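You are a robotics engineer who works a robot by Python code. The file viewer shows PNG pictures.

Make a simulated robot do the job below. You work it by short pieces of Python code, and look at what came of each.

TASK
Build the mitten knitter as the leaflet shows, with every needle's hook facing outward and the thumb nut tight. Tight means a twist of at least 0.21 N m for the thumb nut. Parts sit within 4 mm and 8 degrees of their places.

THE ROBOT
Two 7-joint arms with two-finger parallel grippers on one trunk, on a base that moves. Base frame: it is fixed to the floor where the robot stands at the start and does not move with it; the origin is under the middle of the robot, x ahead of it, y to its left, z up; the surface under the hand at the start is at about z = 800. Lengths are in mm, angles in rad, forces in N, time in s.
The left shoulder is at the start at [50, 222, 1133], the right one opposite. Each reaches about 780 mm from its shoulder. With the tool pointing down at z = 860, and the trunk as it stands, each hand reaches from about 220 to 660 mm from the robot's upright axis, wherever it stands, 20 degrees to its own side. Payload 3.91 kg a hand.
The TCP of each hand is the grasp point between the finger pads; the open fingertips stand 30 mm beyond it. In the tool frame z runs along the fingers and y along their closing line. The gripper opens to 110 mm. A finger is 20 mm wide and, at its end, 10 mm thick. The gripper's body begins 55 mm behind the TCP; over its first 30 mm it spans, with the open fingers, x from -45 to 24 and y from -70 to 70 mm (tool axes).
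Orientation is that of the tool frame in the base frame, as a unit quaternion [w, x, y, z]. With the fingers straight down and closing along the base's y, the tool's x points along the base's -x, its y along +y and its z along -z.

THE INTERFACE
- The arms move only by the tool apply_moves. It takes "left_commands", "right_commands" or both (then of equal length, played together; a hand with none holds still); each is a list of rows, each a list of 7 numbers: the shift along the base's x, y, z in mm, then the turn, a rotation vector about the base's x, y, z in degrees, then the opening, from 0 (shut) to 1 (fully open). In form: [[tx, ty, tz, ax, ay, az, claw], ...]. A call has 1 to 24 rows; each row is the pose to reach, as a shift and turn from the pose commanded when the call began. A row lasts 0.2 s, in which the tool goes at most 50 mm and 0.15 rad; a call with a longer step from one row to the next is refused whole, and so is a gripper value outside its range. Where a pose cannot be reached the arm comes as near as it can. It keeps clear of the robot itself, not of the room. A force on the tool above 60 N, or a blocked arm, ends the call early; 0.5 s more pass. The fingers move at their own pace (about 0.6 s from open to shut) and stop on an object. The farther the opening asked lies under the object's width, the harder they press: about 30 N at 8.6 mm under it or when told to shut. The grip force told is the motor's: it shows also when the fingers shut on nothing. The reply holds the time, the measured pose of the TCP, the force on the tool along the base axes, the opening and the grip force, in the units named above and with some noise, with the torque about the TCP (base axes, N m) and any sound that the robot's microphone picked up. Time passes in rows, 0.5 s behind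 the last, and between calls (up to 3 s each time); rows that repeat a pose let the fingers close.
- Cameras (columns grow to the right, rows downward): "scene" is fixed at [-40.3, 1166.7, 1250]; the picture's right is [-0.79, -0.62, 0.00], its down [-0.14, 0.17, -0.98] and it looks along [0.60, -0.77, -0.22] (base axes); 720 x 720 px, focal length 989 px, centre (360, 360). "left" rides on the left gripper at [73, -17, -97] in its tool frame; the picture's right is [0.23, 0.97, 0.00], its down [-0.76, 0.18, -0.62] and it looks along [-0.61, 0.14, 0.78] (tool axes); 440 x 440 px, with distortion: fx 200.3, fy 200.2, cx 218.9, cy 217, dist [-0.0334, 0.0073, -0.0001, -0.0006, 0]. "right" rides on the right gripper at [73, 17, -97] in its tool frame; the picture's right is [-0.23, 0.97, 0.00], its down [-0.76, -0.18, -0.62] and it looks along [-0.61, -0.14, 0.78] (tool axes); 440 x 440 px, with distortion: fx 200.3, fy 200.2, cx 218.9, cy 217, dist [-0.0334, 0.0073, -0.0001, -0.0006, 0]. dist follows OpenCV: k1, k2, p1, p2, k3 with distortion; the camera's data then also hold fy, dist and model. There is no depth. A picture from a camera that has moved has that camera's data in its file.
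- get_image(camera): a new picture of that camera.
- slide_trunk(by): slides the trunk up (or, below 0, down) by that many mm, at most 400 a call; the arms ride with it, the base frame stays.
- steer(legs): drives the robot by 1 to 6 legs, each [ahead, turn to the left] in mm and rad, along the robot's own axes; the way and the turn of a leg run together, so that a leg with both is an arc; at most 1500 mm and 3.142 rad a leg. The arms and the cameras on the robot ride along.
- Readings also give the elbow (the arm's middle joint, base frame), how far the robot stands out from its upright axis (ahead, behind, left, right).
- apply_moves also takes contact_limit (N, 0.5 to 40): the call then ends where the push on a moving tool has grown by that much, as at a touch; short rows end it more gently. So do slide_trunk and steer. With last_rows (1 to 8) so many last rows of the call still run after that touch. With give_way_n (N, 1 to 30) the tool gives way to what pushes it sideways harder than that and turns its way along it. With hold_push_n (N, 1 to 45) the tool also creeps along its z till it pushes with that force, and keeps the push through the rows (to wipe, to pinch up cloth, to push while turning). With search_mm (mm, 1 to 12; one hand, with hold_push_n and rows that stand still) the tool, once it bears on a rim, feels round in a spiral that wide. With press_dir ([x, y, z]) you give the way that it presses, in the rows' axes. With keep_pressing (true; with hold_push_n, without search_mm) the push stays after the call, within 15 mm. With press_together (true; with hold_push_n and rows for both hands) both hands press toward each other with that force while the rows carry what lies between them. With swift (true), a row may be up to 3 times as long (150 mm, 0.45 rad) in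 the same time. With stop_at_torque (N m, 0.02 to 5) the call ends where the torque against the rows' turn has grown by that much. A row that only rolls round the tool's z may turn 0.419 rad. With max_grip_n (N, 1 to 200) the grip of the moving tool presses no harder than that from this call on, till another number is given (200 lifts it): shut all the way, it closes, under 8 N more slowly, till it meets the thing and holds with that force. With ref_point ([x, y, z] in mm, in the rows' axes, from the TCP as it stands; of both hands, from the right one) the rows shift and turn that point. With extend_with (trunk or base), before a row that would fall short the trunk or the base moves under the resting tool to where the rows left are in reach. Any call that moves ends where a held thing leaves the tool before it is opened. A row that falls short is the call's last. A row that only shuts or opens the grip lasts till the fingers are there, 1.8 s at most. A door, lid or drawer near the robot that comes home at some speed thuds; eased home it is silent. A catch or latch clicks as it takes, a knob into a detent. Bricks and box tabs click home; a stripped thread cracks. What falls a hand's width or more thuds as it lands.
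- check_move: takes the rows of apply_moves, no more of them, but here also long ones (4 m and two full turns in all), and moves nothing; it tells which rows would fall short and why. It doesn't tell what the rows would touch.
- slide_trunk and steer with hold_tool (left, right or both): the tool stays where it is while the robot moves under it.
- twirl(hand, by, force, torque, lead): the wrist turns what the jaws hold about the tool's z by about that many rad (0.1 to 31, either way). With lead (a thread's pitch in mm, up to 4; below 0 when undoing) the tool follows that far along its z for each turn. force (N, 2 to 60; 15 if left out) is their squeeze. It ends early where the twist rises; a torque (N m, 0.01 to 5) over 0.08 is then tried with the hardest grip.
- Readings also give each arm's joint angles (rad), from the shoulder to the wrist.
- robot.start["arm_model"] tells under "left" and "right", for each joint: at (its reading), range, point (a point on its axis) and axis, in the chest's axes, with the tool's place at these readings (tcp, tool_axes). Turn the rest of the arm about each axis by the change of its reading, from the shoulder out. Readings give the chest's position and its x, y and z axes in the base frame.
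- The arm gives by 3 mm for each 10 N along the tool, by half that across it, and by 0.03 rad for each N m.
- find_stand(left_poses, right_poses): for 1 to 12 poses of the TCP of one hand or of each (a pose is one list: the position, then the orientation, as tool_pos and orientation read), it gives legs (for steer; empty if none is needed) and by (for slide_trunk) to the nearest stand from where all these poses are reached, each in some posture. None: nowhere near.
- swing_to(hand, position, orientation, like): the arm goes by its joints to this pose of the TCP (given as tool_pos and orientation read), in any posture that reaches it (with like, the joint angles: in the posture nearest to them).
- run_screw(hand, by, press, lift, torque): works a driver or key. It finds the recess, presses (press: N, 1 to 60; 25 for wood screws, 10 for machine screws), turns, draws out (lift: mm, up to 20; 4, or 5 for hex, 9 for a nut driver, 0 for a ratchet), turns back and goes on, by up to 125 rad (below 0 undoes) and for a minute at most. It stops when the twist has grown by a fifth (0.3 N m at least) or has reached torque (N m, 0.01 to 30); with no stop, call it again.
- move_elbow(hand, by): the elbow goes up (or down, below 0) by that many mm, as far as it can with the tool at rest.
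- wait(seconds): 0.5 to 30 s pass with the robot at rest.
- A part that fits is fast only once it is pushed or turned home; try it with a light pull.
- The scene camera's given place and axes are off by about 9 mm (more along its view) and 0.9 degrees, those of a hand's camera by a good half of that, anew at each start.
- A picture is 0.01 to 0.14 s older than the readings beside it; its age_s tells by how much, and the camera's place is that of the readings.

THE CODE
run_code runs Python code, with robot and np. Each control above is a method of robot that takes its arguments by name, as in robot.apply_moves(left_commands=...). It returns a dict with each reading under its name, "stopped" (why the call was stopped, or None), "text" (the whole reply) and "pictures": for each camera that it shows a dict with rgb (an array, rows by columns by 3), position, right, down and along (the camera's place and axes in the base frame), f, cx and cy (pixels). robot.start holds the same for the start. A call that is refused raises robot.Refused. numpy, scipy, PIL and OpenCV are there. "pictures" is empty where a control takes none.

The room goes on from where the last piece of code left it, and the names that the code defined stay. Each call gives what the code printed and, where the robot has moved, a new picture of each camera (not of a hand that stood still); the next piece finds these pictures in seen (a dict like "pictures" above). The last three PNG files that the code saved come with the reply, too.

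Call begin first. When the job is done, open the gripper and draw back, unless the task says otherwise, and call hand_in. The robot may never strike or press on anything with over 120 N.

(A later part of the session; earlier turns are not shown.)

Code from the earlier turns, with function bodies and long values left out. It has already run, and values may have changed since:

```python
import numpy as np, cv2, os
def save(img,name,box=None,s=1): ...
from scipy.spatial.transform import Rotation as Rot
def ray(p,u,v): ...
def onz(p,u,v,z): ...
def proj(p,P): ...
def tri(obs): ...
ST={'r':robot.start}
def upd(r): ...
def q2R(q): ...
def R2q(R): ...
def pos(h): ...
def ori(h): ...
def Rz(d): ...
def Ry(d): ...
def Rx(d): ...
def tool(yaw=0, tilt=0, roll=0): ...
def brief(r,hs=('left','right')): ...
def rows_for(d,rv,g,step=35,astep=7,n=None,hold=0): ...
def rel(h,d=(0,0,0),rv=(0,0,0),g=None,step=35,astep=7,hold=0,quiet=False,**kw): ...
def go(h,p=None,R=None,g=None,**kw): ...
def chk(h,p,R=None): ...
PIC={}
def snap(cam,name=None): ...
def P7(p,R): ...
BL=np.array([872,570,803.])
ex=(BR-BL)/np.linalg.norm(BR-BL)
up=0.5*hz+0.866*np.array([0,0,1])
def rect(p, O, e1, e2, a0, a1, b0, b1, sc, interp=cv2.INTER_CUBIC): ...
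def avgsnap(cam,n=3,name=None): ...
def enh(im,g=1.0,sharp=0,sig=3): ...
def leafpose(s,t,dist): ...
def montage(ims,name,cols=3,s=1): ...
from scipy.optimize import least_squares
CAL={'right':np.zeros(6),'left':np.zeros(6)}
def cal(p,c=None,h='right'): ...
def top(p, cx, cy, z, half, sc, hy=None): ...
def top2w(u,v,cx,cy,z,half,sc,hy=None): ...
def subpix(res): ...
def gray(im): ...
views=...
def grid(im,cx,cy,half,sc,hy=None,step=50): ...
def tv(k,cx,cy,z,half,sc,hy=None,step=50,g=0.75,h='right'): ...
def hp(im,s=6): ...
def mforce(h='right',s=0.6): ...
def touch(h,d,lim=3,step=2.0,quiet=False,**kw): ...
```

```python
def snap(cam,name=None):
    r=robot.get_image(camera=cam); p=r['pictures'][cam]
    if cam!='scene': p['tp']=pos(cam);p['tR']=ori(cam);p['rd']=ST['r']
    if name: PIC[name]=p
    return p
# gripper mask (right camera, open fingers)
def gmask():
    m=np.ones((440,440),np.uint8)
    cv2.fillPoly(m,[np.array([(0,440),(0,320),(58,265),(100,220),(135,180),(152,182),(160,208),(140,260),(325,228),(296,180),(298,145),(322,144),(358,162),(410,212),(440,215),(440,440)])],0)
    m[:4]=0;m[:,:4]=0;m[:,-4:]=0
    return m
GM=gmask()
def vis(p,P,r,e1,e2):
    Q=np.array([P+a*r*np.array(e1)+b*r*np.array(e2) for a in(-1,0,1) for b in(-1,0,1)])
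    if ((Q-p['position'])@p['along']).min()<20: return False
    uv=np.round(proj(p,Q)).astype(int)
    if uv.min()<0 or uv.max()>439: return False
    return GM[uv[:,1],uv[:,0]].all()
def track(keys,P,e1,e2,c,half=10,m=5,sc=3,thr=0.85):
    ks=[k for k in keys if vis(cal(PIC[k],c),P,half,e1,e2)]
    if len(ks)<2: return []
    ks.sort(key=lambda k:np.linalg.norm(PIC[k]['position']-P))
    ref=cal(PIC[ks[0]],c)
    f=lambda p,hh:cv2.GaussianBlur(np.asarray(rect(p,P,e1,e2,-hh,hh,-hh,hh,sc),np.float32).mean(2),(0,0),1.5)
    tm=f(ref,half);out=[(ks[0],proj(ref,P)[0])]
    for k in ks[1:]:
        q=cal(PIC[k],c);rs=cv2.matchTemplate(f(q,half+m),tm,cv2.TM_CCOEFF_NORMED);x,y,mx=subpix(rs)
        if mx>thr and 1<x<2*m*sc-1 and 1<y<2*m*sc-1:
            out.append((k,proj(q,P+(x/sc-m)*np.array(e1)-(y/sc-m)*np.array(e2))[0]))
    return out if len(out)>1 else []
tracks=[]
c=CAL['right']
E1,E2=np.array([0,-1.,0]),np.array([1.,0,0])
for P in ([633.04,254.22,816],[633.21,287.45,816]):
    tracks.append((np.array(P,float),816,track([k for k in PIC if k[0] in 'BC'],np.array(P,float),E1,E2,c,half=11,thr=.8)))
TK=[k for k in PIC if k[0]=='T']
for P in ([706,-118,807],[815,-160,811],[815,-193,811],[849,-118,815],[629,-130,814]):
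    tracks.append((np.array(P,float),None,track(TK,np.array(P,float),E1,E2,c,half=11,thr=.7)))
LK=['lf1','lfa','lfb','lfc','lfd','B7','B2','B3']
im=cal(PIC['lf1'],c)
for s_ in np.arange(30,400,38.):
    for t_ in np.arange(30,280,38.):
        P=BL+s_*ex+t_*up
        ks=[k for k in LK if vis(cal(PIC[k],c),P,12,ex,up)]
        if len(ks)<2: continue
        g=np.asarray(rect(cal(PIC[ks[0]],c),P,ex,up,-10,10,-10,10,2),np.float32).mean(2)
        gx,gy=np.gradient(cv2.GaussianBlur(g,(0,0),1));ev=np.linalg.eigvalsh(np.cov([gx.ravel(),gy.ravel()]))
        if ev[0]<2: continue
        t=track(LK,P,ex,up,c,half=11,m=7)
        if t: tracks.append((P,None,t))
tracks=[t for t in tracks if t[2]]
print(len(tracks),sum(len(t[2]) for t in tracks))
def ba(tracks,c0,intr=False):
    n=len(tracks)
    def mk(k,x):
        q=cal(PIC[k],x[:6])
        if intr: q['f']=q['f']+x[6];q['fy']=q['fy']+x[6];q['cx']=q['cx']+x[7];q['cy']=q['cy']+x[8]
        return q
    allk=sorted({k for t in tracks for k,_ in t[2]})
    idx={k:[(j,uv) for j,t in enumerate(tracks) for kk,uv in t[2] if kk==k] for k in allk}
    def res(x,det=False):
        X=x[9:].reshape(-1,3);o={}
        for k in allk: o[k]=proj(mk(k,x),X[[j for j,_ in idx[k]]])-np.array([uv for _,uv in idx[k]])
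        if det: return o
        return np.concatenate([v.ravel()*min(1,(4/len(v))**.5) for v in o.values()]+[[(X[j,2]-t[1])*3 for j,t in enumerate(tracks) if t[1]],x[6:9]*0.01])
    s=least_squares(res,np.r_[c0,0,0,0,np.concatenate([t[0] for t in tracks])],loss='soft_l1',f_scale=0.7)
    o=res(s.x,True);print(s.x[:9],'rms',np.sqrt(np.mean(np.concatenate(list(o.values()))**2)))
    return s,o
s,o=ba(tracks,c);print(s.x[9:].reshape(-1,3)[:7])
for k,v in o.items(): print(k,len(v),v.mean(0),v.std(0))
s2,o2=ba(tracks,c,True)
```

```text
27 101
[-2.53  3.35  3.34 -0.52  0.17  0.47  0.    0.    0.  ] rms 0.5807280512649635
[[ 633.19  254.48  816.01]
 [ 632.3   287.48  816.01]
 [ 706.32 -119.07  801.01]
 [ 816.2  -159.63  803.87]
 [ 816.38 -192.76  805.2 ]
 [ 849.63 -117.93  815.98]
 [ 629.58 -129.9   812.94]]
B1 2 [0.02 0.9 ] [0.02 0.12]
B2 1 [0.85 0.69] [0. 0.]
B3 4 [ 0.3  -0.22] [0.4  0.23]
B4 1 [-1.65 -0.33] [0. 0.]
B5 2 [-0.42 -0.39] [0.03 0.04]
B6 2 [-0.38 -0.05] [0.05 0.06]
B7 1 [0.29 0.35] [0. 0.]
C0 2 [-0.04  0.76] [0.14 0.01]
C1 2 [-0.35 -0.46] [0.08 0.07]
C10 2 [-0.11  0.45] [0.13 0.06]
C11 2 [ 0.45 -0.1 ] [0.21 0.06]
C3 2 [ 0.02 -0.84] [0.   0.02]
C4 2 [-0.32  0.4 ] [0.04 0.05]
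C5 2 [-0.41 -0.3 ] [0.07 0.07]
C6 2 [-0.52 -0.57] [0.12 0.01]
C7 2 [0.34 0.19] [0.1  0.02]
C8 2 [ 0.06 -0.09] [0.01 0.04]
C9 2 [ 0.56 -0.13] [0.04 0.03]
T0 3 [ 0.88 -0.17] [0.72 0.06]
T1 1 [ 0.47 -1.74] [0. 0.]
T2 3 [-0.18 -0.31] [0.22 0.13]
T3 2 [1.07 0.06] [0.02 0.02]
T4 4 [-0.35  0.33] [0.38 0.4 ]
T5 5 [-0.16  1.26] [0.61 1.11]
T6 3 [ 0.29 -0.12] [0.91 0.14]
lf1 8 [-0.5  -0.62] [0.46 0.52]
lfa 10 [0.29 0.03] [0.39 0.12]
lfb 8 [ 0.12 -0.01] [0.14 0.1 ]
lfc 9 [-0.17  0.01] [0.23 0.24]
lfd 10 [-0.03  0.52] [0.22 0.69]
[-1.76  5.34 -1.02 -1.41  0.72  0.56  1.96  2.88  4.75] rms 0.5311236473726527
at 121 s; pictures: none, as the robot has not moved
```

```python
CAL['right']=s.x[:6].copy()
def goto(h,p=None,R=None,g=None,tol=0.35,atol=0.2,it=4,quiet=True,**kw):
    p=pos(h) if p is None else np.array(p,float); R=ori(h) if R is None else R
    r=go(h,p,R,g,quiet=True,hold=1,**kw)
    for i in range(it):
        if r['stopped']: break
        e=np.linalg.norm(p-pos(h));a=np.degrees((R*ori(h).inv()).magnitude())
        if e<tol and a<atol: break
        r=go(h,p,R,quiet=True,hold=1)
    if not quiet: brief(r,(h,))
    return r
P0=np.array([660,280,930.]);R0=tool(20,0)
goto('right',P0,R0,g=1,quiet=False)
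Tm=np.array([632.8,271,816])
tm=gray(top(cal(snap('right')),Tm[0],Tm[1],816,9,5,36))
def textpos(p):
    x,y,mx=subpix(cv2.matchTemplate(gray(top(cal(p),Tm[0],Tm[1],816,13,5,40)),tm,cv2.TM_CCOEFF_NORMED))
    return np.array([-(y/5-4),-(x/5-4)])
for d,a in [([20,0,0],0),([-20,0,0],0),([0,20,0],0),([0,-20,0],0),([0,0,20],0),([0,0,-15],0),([0,0,0],15),([0,0,0],-15)]:
    rel('right',d,[0,0,a],quiet=True)
    rel('right',-np.array(d),[0,0,-a],quiet=True)
    p1=pos('right');t1=textpos(snap('right'));upd(robot.wait(seconds=1));
    print(d,a,p1,t1,'|',pos('right'),textpos(snap('right')),ST['r']['chest position'])
```

```text
t=124 | R p=[660.7, 279.5, 930.0] yaw/tilt/roll=(20.0,0.2,-0.3) F=[0.0, -0.5, 1.2] T=[-0.01, -0.02, 0.0] w=110.1 gf=0.1 || right joints allow a turn about the tool's z of: [1.571, -4.363]
[20, 0, 0] 0 [660.3 279.6 929.5] [-0.08  0.02] | [660.3 279.8 929.6] [-0.06  0.01] [216.5, 0.1, 1160.0]
[-20, 0, 0] 0 [662.4 278.8 929.4] [0.31 0.07] | [662.2 278.6 929.3] [0.41 0.14] [216.5, 0.1, 1160.0]
[0, 20, 0] 0 [659.6 282.  929.7] [-0.2   1.54] | [659.8 281.9 929.7] [-0.22  1.44] [216.5, 0.1, 1160.0]
[0, -20, 0] 0 [659.9 279.5 929.2] [1.29 1.37] | [660.1 279.3 928.8] [1.17 1.51] [216.0, -0.1, 1157.9]
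[0, 0, 20] 0 [658.2 280.7 931.5] [-0.12  0.88] | [659.5 280.5 930.9] [ 0.89 -0.13] [216.0, -0.1, 1157.9]
[0, 0, -15] 0 [657.9 280.1 929.3] [ 0.8  -0.08] | [657.9 280.4 929. ] [ 0.85 -0.03] [216.0, -0.1, 1157.9]
[0, 0, 0] 15 [660.6 282.  930.2] [0.96 1.02] | [660.6 282.1 930.1] [0.91 0.99] [216.4, -0.9, 1155.3]
[0, 0, 0] -15 [660.7 281.8 929.9] [0.96 1.03] | [660.7 281.8 929.9] [0.93 1.  ] [216.4, -0.9, 1155.3]
at 144 s; pictures: scene, right
```

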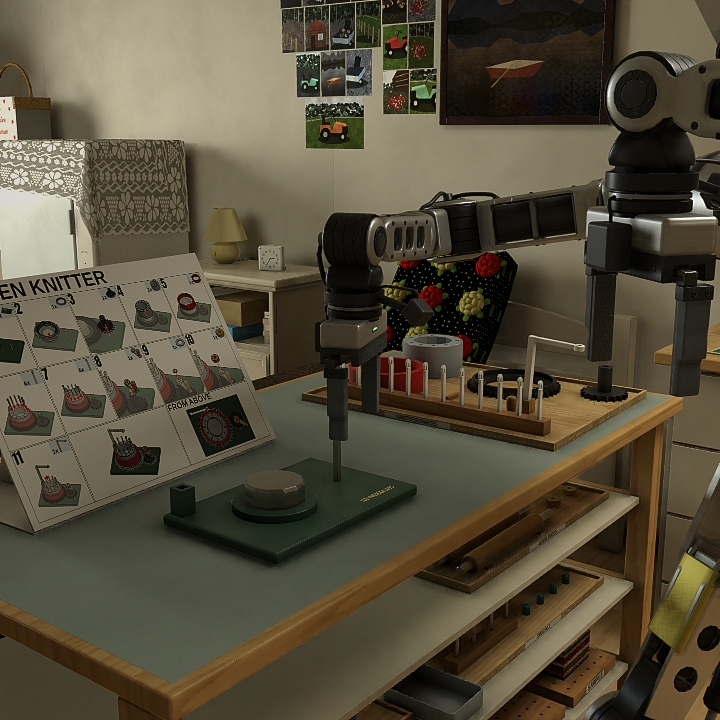

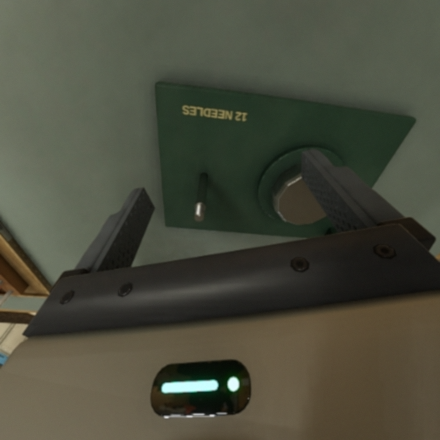

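```python
montage([tv(k,705,370,846,65,4,step=10) for k in ['B0','B1','B3','B4','B5','B7']],'a.png',3)
montage([tv(k,705,370,824,65,4,step=10) for k in ['B0','B1','B3','B4','B5','B7']],'b.png',3)
montage([enh(PIC[k]['rgb'][int(v)-40:int(v)+40,int(u)-40:int(u)+40],0.7) for k in ['B0','B1','B2','B3','B4','B5','B7','C0','C1','C4','C5'] for u,v in [proj(cal(PIC[k]),[705,262,862])[0]]],'c.png',4,5)
```

```text
at 144 s; pictures: a.png, b.png, c.png
```

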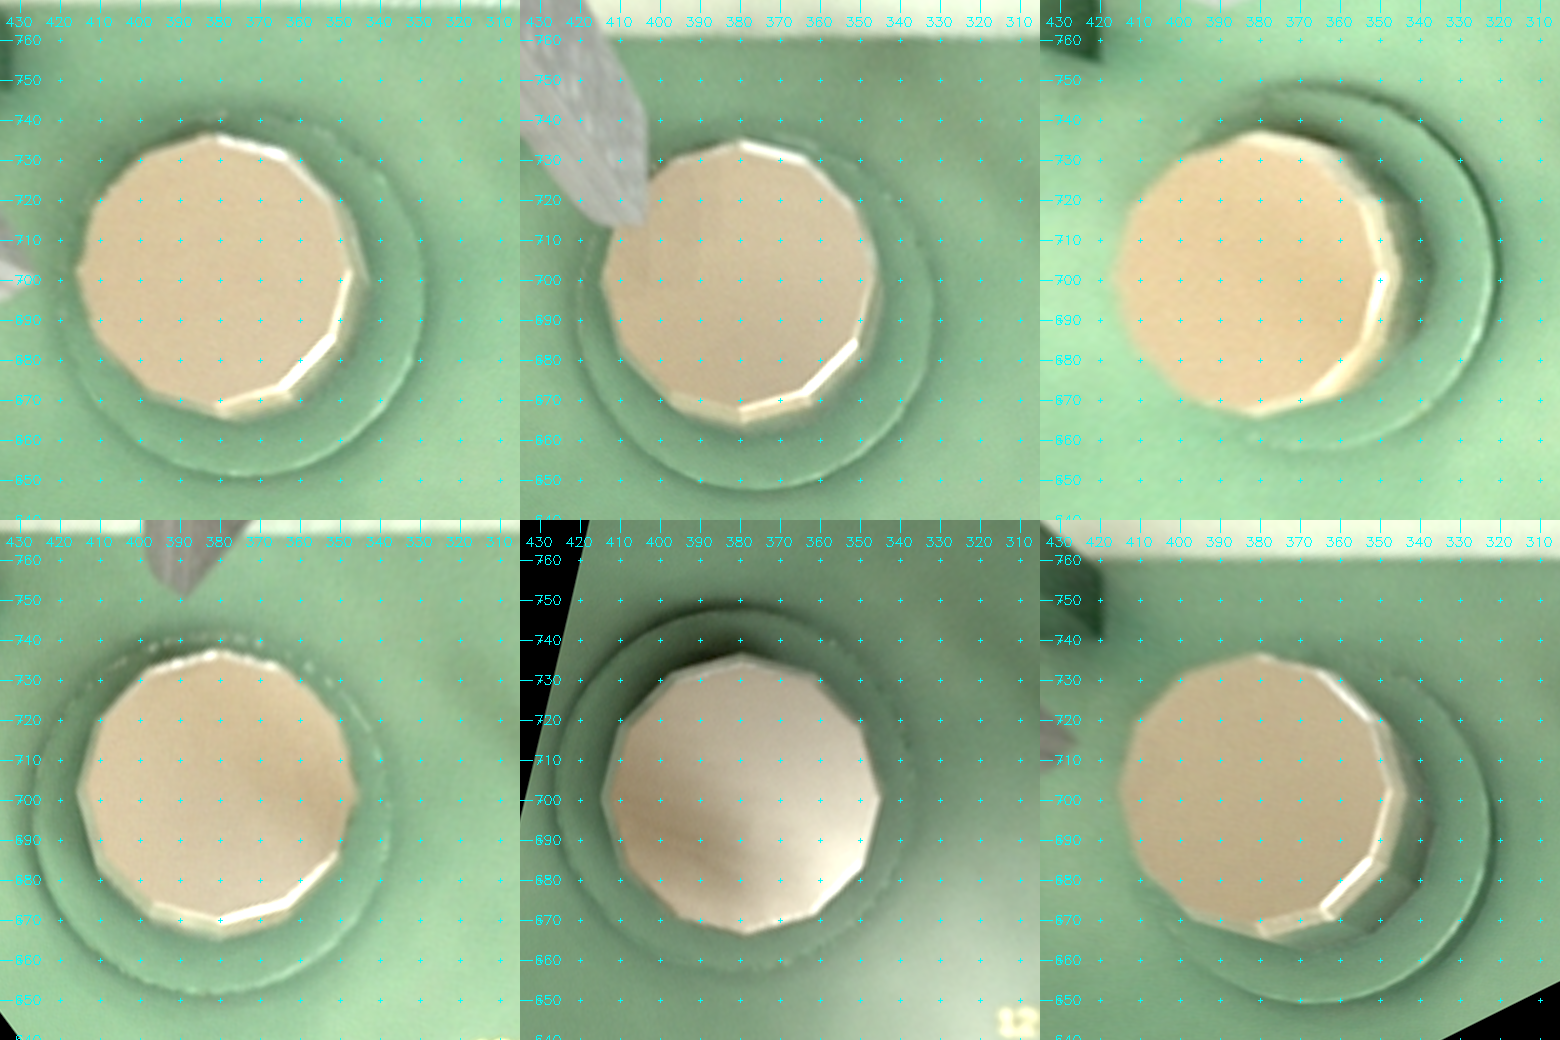

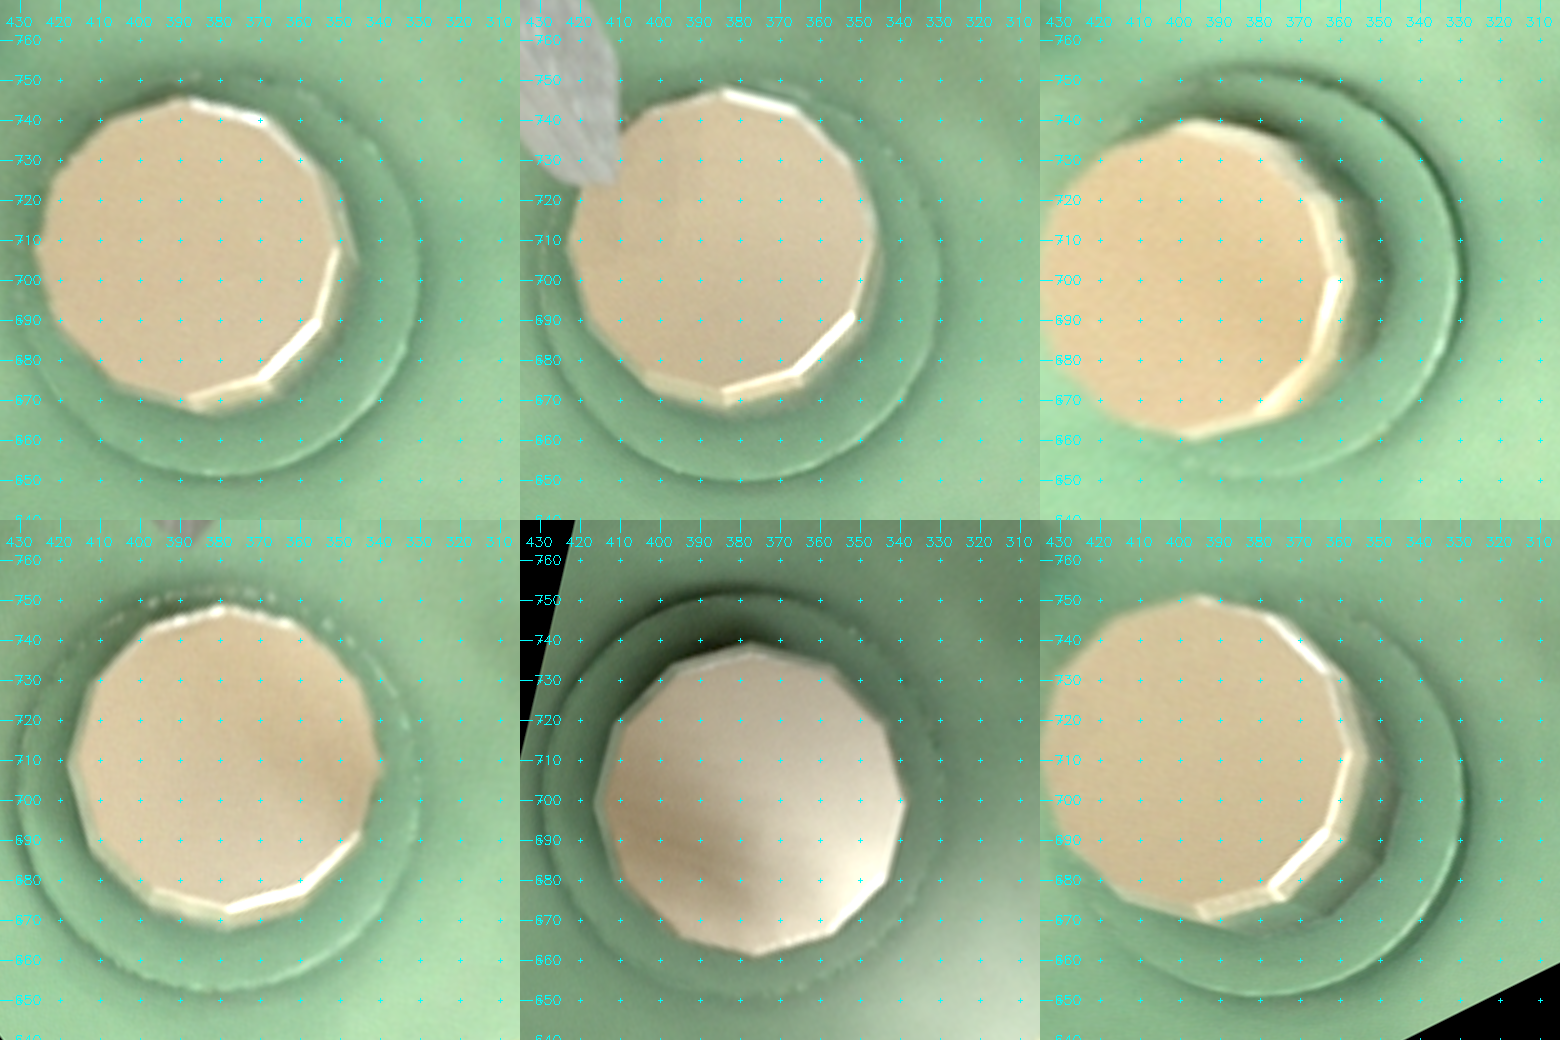

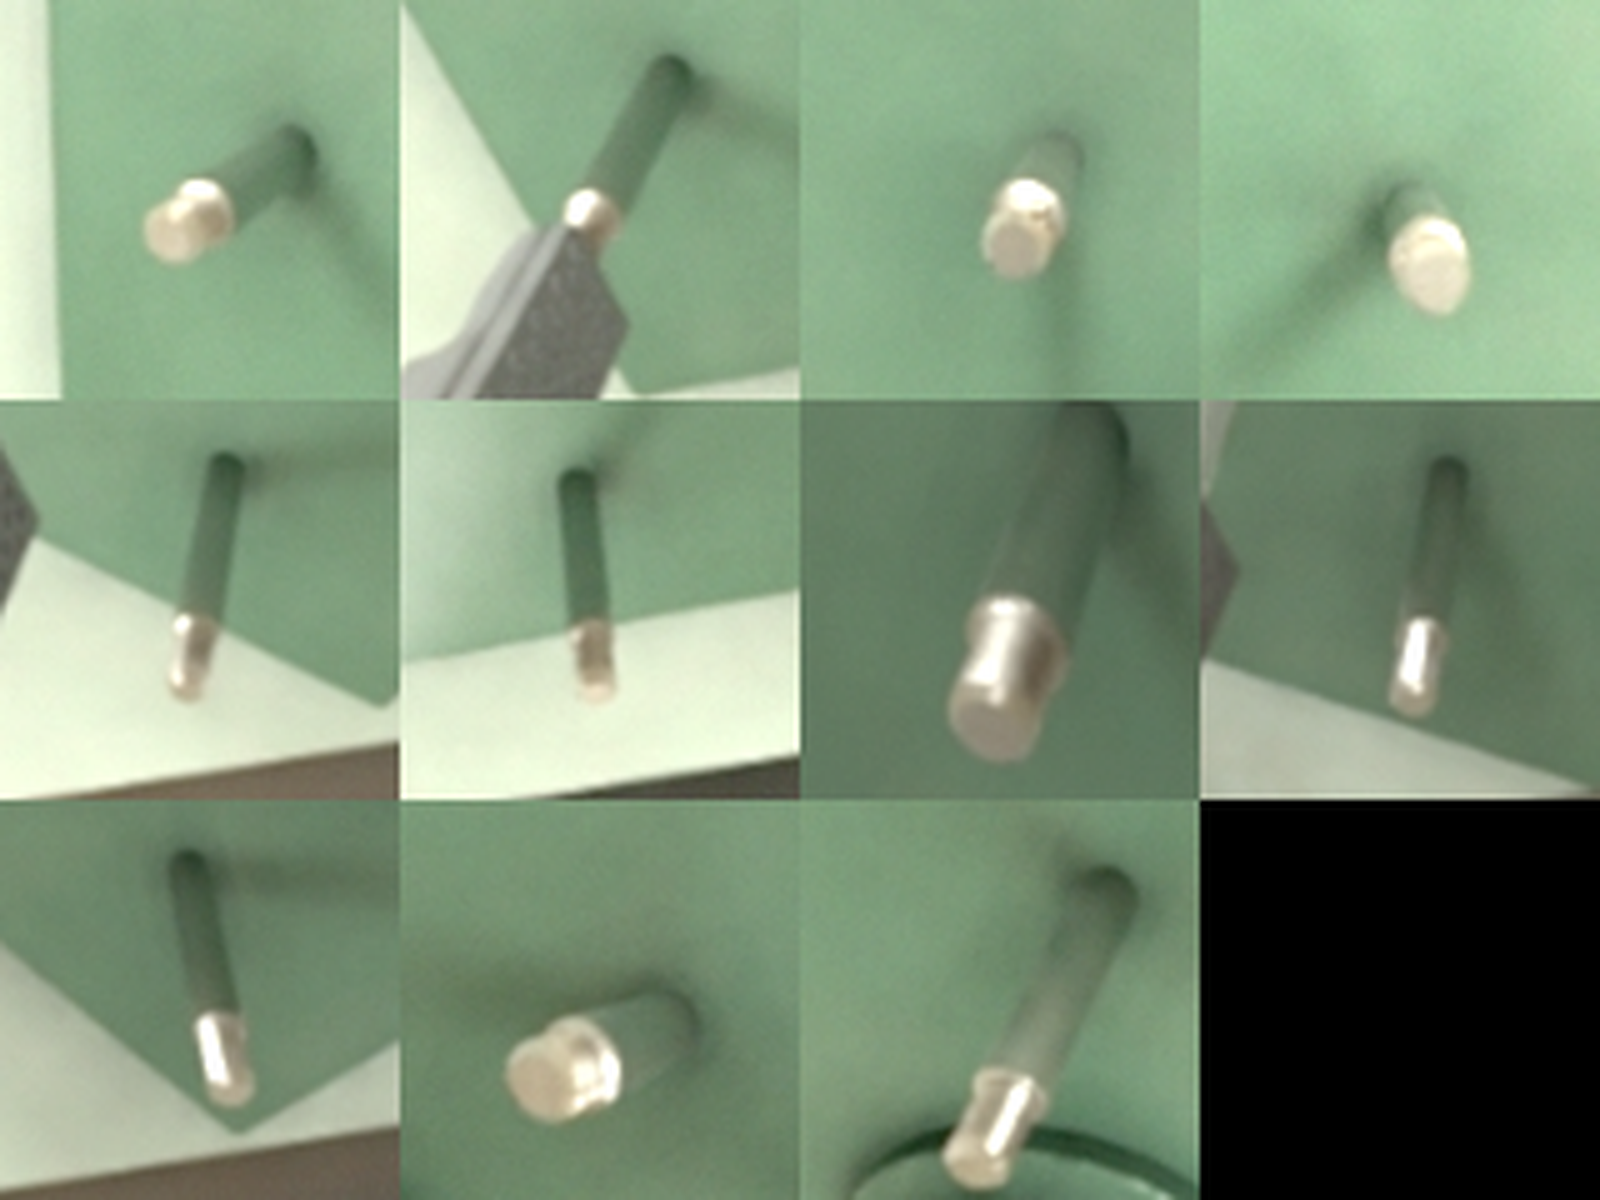

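```python
ob=[]
for k,(a,b) in dict(B0=(175,235),B2=(217,248),B3=(242,278),B4=(187,285),B5=(197,285),B7=(195,322),C0=(212,297),C1=(230,288),C4=(143,283),C5=(178,362)).items():
    u,v=proj(cal(PIC[k]),[705,262,862])[0];ob.append((cal(PIC[k]),int(u)-40+a/5-.5,int(v)-40+b/5-.5))
print(tri(ob))
print('guide top',tri([(cal(PIC['T0']),222/1.2,174/1.2),(cal(PIC['T1']),(954-528)/1.2,66/1.2),(cal(PIC['T5']),(1212-1056)/1.2,(479-336)/1.2)]))
print('guide eye',tri([(cal(PIC['T0']),180/1.2,59/1.2),(cal(PIC['T5']),(1100-1056)/1.2,(470-336)/1.2)]))
go('right',[700,100,1030],tool(0,0),quiet=True)
go('right',[780,-295,1030],tool(0,0),quiet=True)
goto('right',[790,-300,905],tool(-20,0),quiet=False)
p=avgsnap('right',3,'G0')
save(enh(p['rgb'][:280],0.55),'a.png',None,3.4)
```

```text
(array([701.25, 265.99, 891.52]), [array([-0.4, -0.9]), array([1.4, 0.2]), array([ 0.2, -1.4]), array([-1.1,  0.1]), array([ 0.1, -0.1]), array([1.4, 0.1]), array([0.1, 0.7]), array([ 0.1, -0.5]), array([-0.4, -1. ]), array([-2. , -0.5])])
guide top (array([ 673.89, -180.19,  923.56]), [array([2.3, 1. ]), array([-4.3,  3.3]), array([-3.8, -0.5])])
guide eye (array([ 594.85, -182.79,  923.02]), [array([ 0.8, -0.3]), array([0.2, 0.9])])
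t=152 | R p=[788.2, -298.8, 905.6] yaw/tilt/roll=(-20.3,-0.1,-0.0) F=[-0.2, 0.4, 0.6] T=[-0.01, -0.03, 0.03] w=110.1 gf=0.0 || right joints allow a turn about the tool's z of: [2.269, -3.665]
at 153 s; pictures: scene, right, a.png
```

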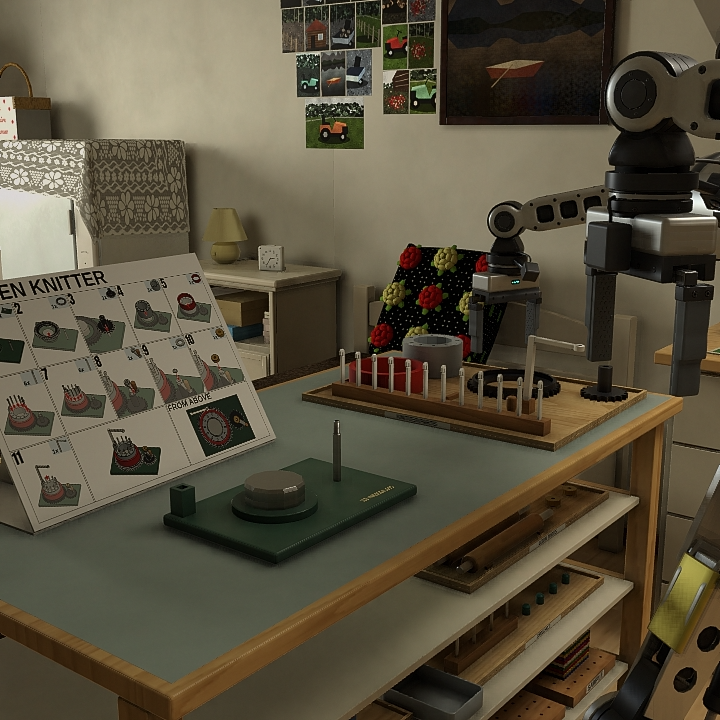

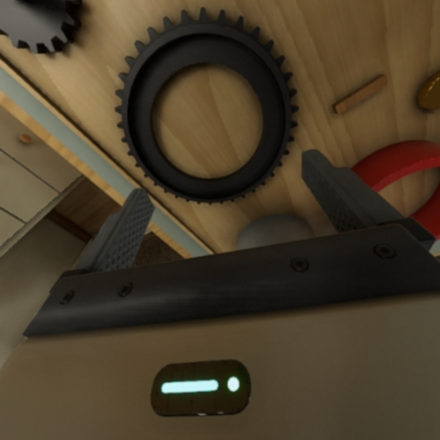

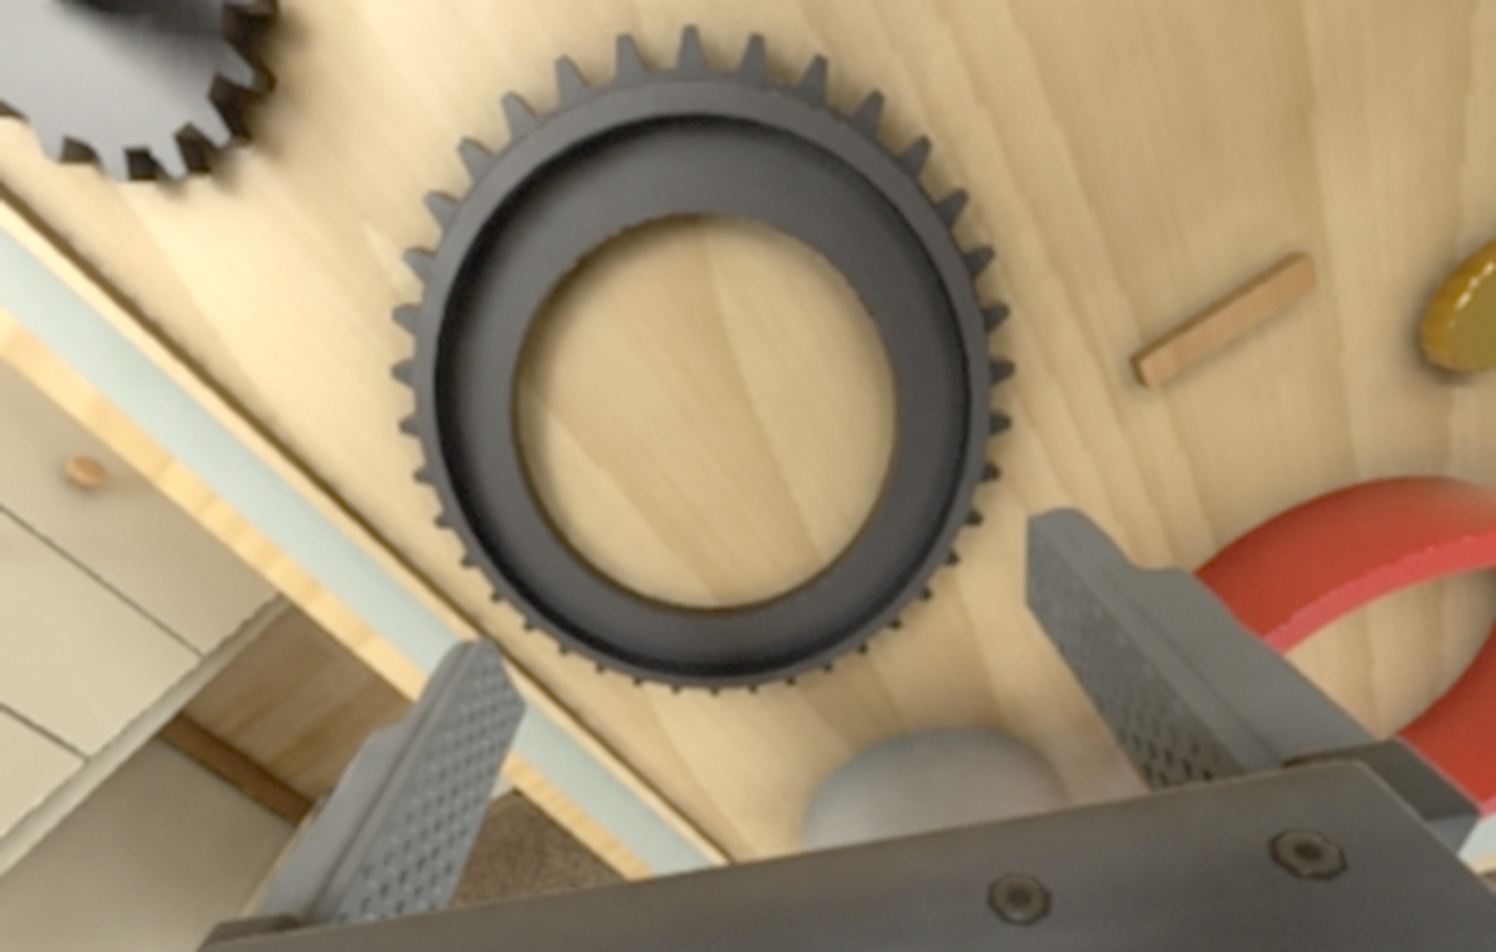

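```python
def camtool(p,h='right'):
    # calibrated camera expressed in the tool frame
    q=cal(p,h=h);Rt=NOMT(p,h);o=dict(q)
    o['position']=Rt[0].T@(q['position']-Rt[1])
    for k in('right','down','along'):o[k]=Rt[0].T@q[k]
    return o
r0=robot.start
NOM={}
for h in('left','right'):
    Ms=[];ts=[]
    src=[p for k,p in PIC.items() if 'tR' in p and (k[0]=='L')==(h=='left')] 
    for p in src:
        M=Rot.from_matrix(np.stack([p['right'],p['down'],p['along']],1));Ms.append((p['tR'].inv()*M).as_quat());ts.append(p['tR'].inv().apply(p['position']-p['tp']))
    NOM[h]=(Rot.from_quat(Ms).mean().as_matrix(),np.median(ts,0));print(h,len(src),NOM[h][1],np.std(ts,0))
def NOMT(p,h='right'):
    M=Rot.from_matrix(np.stack([p['right'],p['down'],p['along']],1)).as_matrix();Rt=M@NOM[h][0].T
    return Rt,np.array(p['position'])-Rt@NOM[h][1]
ct=camtool(PIC['G0']);print(ct['position'])
im=enh(rect(ct,[10,0,0],[0,1,0],[0,0,-1],-90,90,-40,60,7),0.55)
for y in(-75,-65,-55,55,65,75): cv2.line(im,((y+90)*7,0),((y+90)*7,700),(0,255,255),1)
for z in(30,20,10,0,-10): cv2.line(im,(0,(60+z)*7),(1260,(60+z)*7),(0,255,255),1)
save(im,'a.png')
def fitcircle(p,cx,cy,z,r,sign,w=3,ang=None,ch=None,h='right',nit=2,fixr=False,mask=None):
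    q=cal(p,h=h);img=np.asarray(p['rgb'],np.float32)
    img=img.mean(2) if ch is None else img@np.array(ch,np.float32)
    ang=np.radians(np.arange(0,360,3) if ang is None else np.array(ang))
    for it in range(nit):
        rr=np.arange(-w,w+.01,0.1)
        P=np.stack([cx+(r+rr[None])*np.cos(ang)[:,None],cy+(r+rr[None])*np.sin(ang)[:,None],np.full((len(ang),len(rr)),z)],-1)
        uv=proj(q,P.reshape(-1,3)).reshape(P.shape[:2]+(2,)).astype(np.float32)
        ok=(uv.min((1,2))>1)&(uv.max((1,2))<438)
        if mask is not None: ok&=cv2.remap(mask,uv[...,0],uv[...,1],0).all(1)
        from scipy.ndimage import map_coordinates,gaussian_filter1d
        pr=map_coordinates(img,[uv[...,1],uv[...,0]],order=3,mode='nearest')
        g=sign*gaussian_filter1d(pr,3,axis=1,order=1,mode='nearest');i=g.argmax(1);ok&=(i>1)&(i<len(rr)-2)
        pts=P[np.arange(len(ang)),i,:2][ok]
        s=least_squares(lambda x:np.hypot(pts[:,0]-x[0],pts[:,1]-x[1])-(r if fixr else x[2]),[cx,cy,r],loss='cauchy',f_scale=0.3)
        cx,cy=s.x[:2]
        if not fixr:r=s.x[2]
    return np.array([cx,cy,r,np.median(np.abs(s.fun)),len(pts)])
for k in('G0','T1','T2','T5'):
    print(k,fitcircle(PIC[k],769,-298,813.5,50.5,-1,mask=GM))
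montage([tv('G0',769,-298,813.5,85,4.5,step=10,g=.5),tv('G0',769,-298,821,85,4.5,step=10,g=.5)],'b.png',2)
```

```text
left 1 [ 73.63 -16.73 -97.29] [0. 0. 0.]
right 33 [ 72.63  16.91 -96.97] [0.89 0.87 0.8 ]
[ 68.62  13.37 -96.44]
G0 [ 767.57 -298.94   48.6     0.12  120.  ]
T1 [ 765.46 -297.78   49.27    0.28  120.  ]
T2 [ 769.7  -296.71   48.59    0.23  120.  ]
T5 [ 769.03 -295.02   48.39    0.27  120.  ]
at 153 s; pictures: a.png, b.png
```

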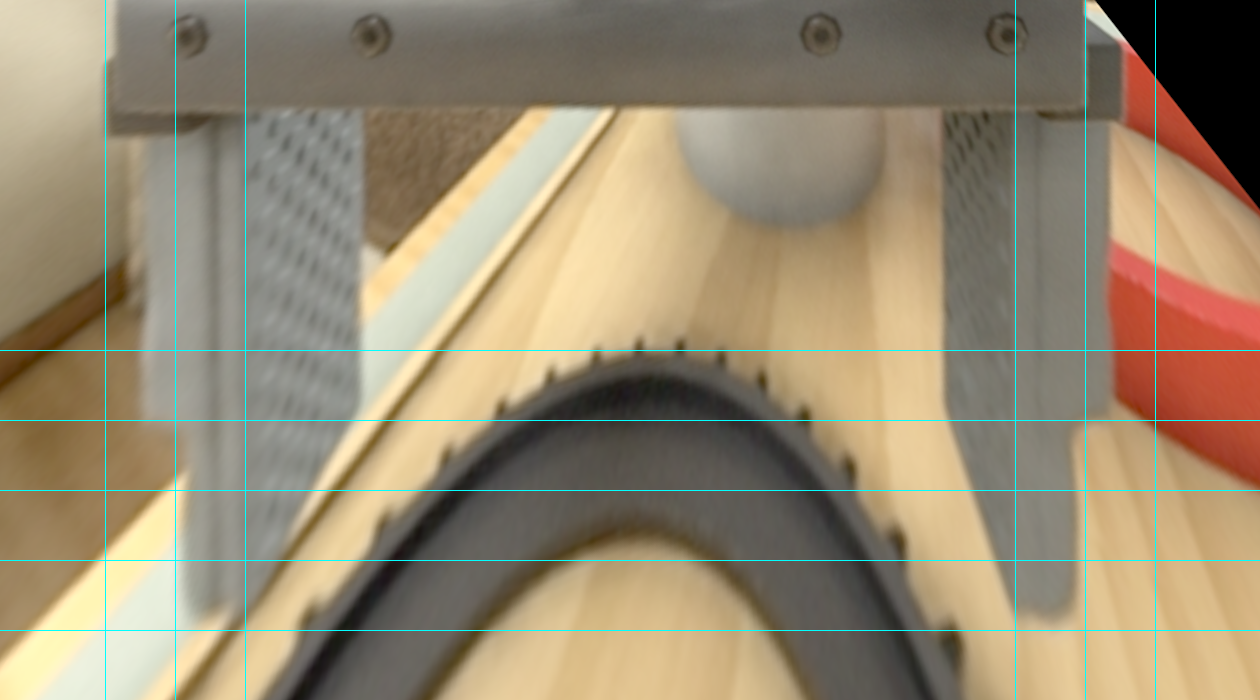

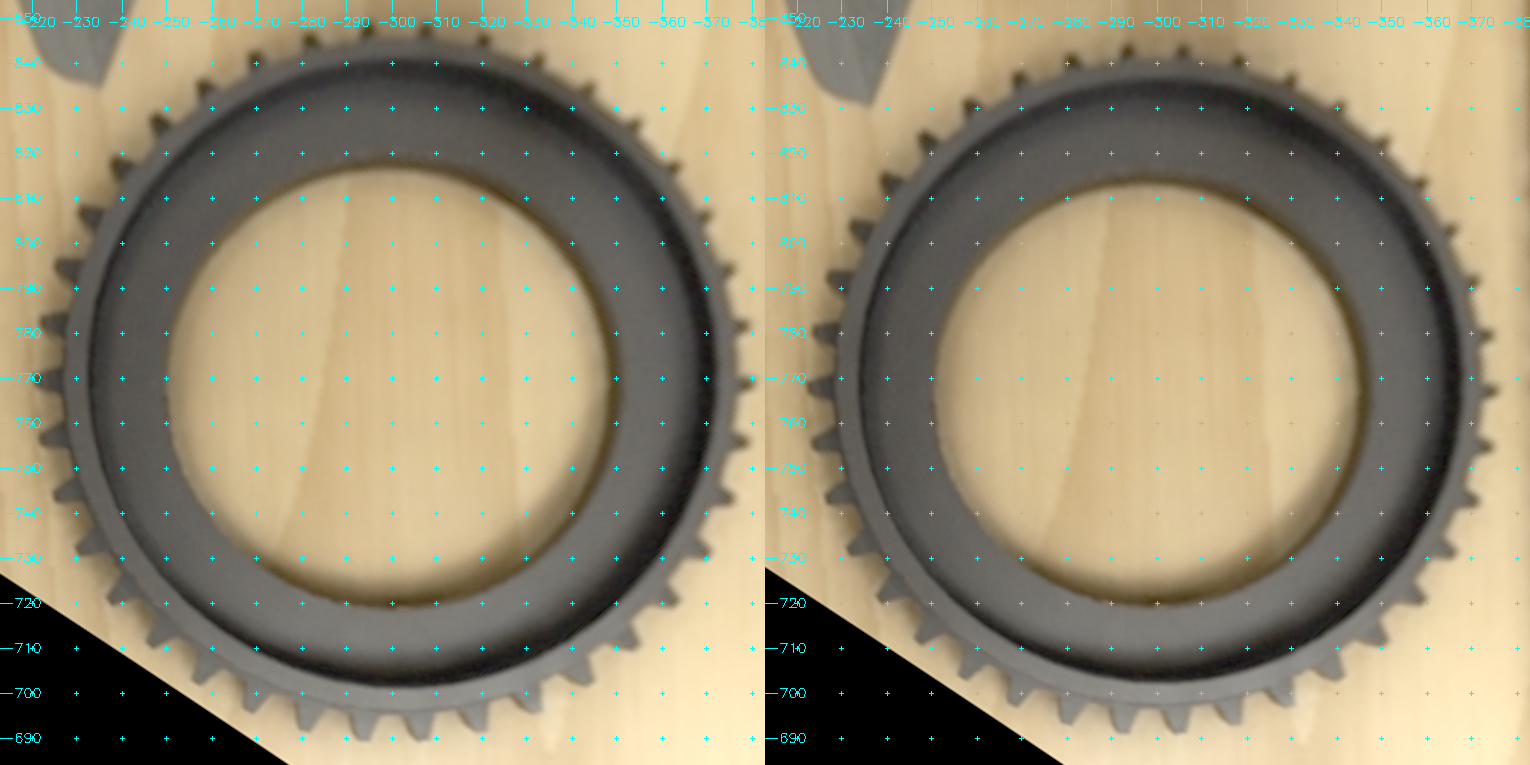

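```python
NOM['right']=(NOM['right'][0],np.array([73,17,-97.]))
go('right',[720,-300,930],tool(0,0),quiet=True)
go('right',[705,-300,930],tool(90,0),g=48/110,quiet=True)
goto('right',[705,-300.5,865],tool(90,0),quiet=False)
upd(robot.wait(seconds=1));p=avgsnap('right',3,'G1');print(NOMT(p)[1],pos('right'))
save(tv('G1',750,-300,813.5,85,6,step=10,g=.5),'a.png')
```

```text
t=160 | R p=[703.3, -300.2, 865.3] yaw/tilt/roll=(89.8,0.4,0.2) F=[-1.0, 0.3, 0.7] T=[-0.02, 0.0, 0.03] w=48.1 gf=0.0 || right joints allow a turn about the tool's z of: [4.887, -1.745]
[ 705.27 -298.7   865.26] [ 703.4 -300.4  865.3]
at 161 s; pictures: scene, right, a.png
```

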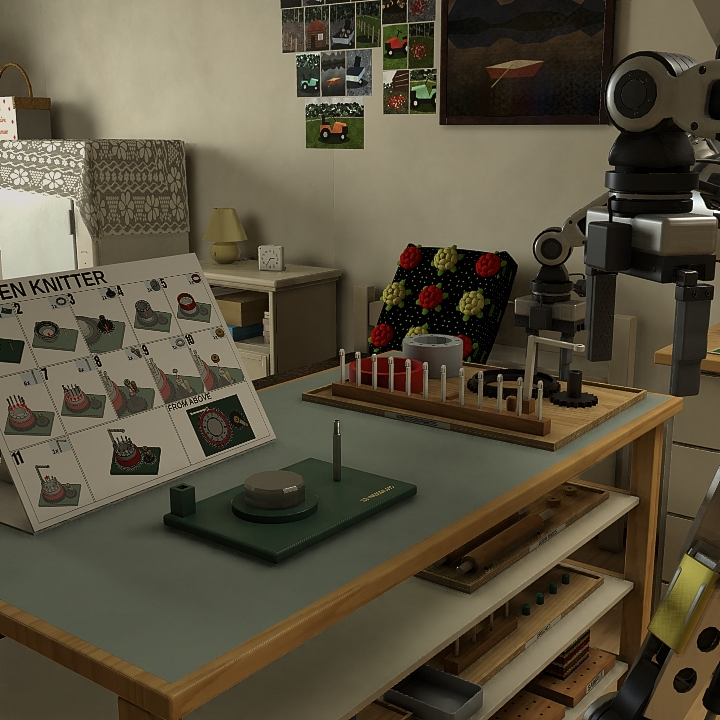

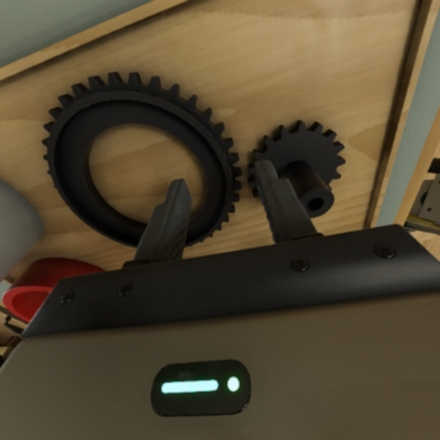

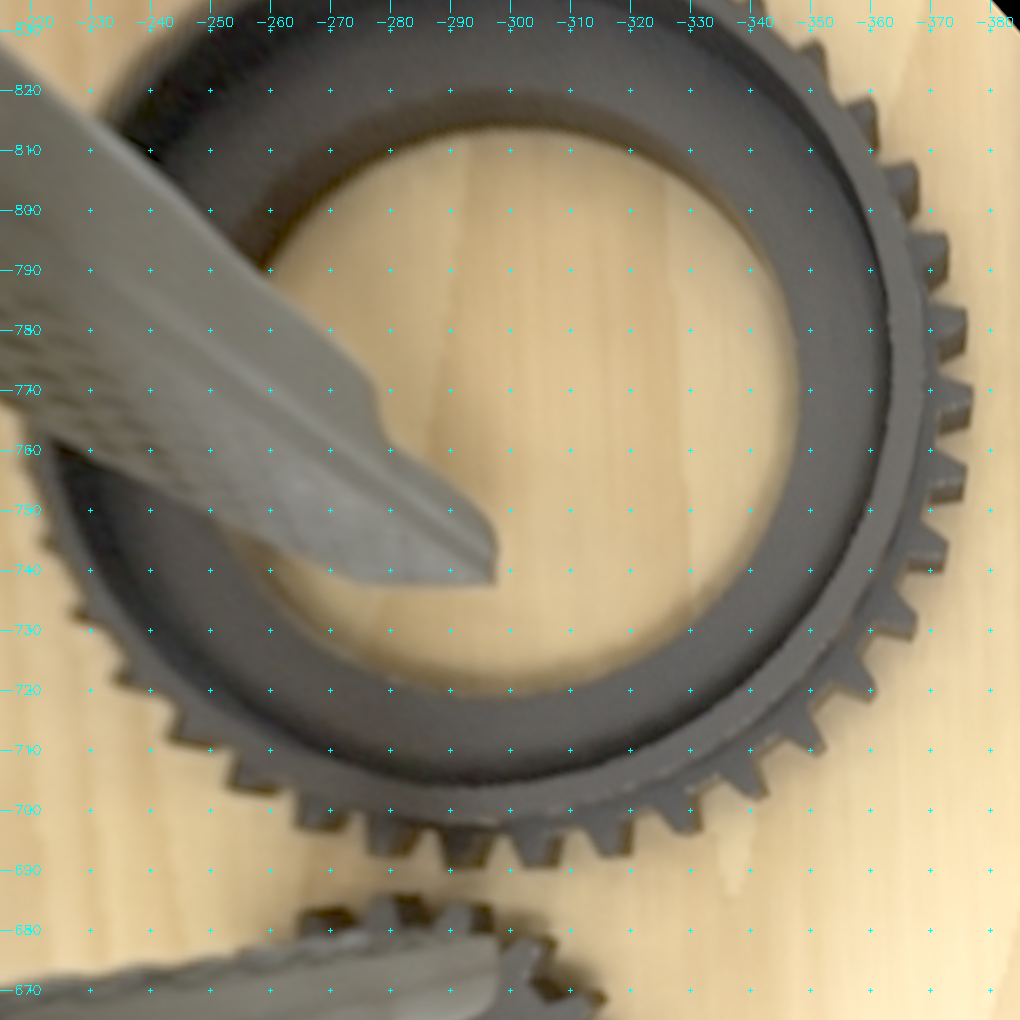

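```python
print(ST['r']['text'])
go('right',[705,-300,1000],hold=1)
p=avgsnap('right',3,'G2');sc=snap('scene')
a=robot.start['pictures']['scene']['rgb'];b=sc['rgb']
montage([a[310:470,290:690],b[310:470,290:690]],'a.png',1,3.5)
save(tv('G2',700,-260,813.5,150,3.2,step=20,g=.6),'b.png')
```

```text
time_s: 160.6
left_tool_pos: [258.9, 419.2, 1078.8]
left_orientation: [0.0, -0.469, 0.883, -0.002]
left_wrist_force: [0.8, 0.7, 0.2]
left_mean force: [0.19, 0.03, -0.22]
left_torque: [-0.02, 0.0, -0.02]
left_gripper_width: 110.0
left_gripper_force: 0.0
left_joint angles: [2.042, 0.927, -1.721, 2.035, -1.215, 1.649, -2.04]
left_elbow: [-27.2, 437.8, 1234.0]
right_tool_pos: [703.4, -300.4, 865.3]
right_orientation: [0.001, -0.706, 0.708, 0.004]
right_wrist_force: [1.3, 0.1, -0.3]
right_mean force: [0.14, -0.08, -0.05]
right_torque: [-0.02, -0.02, 0.01]
right_gripper_width: 48.1
right_gripper_force: 0.1
right_joint angles: [1.23, 2.464, -1.916, 1.937, 1.649, -0.958, -1.194]
right_elbow: [476.8, -370.0, 1222.1]
trunk travel left (down, up): [-395.0, 87.0]
robot x, y, heading: [215.6, -2.2, 0.973]
stands out: [417.0, 293.0, 511.0, 632.0]
chest position: [216.3, 0.1, 1152.7]
chest axes: [[0.5619, 0.8272, 0.0], [-0.8272, 0.5619, 0.0], [0.0, 0.0, 1.0]]
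t=162 | R p=[703.3, -302.6, 959.9] yaw/tilt/roll=(89.8,0.2,0.2) F=[-0.3, 0.0, -0.4] T=[-0.02, -0.02, -0.01] w=48.1 gf=0.1 || right hand out of reach, approached as far as the arm can: row 3 (row 3: joint 2 at its end (1 is at the shoulder); short by 6.0 mm and 0.0 rad) / right joints allow a turn about the tool's z of: [4.887, -1.222]
at 162 s; pictures: scene, right, a.png, b.png
```

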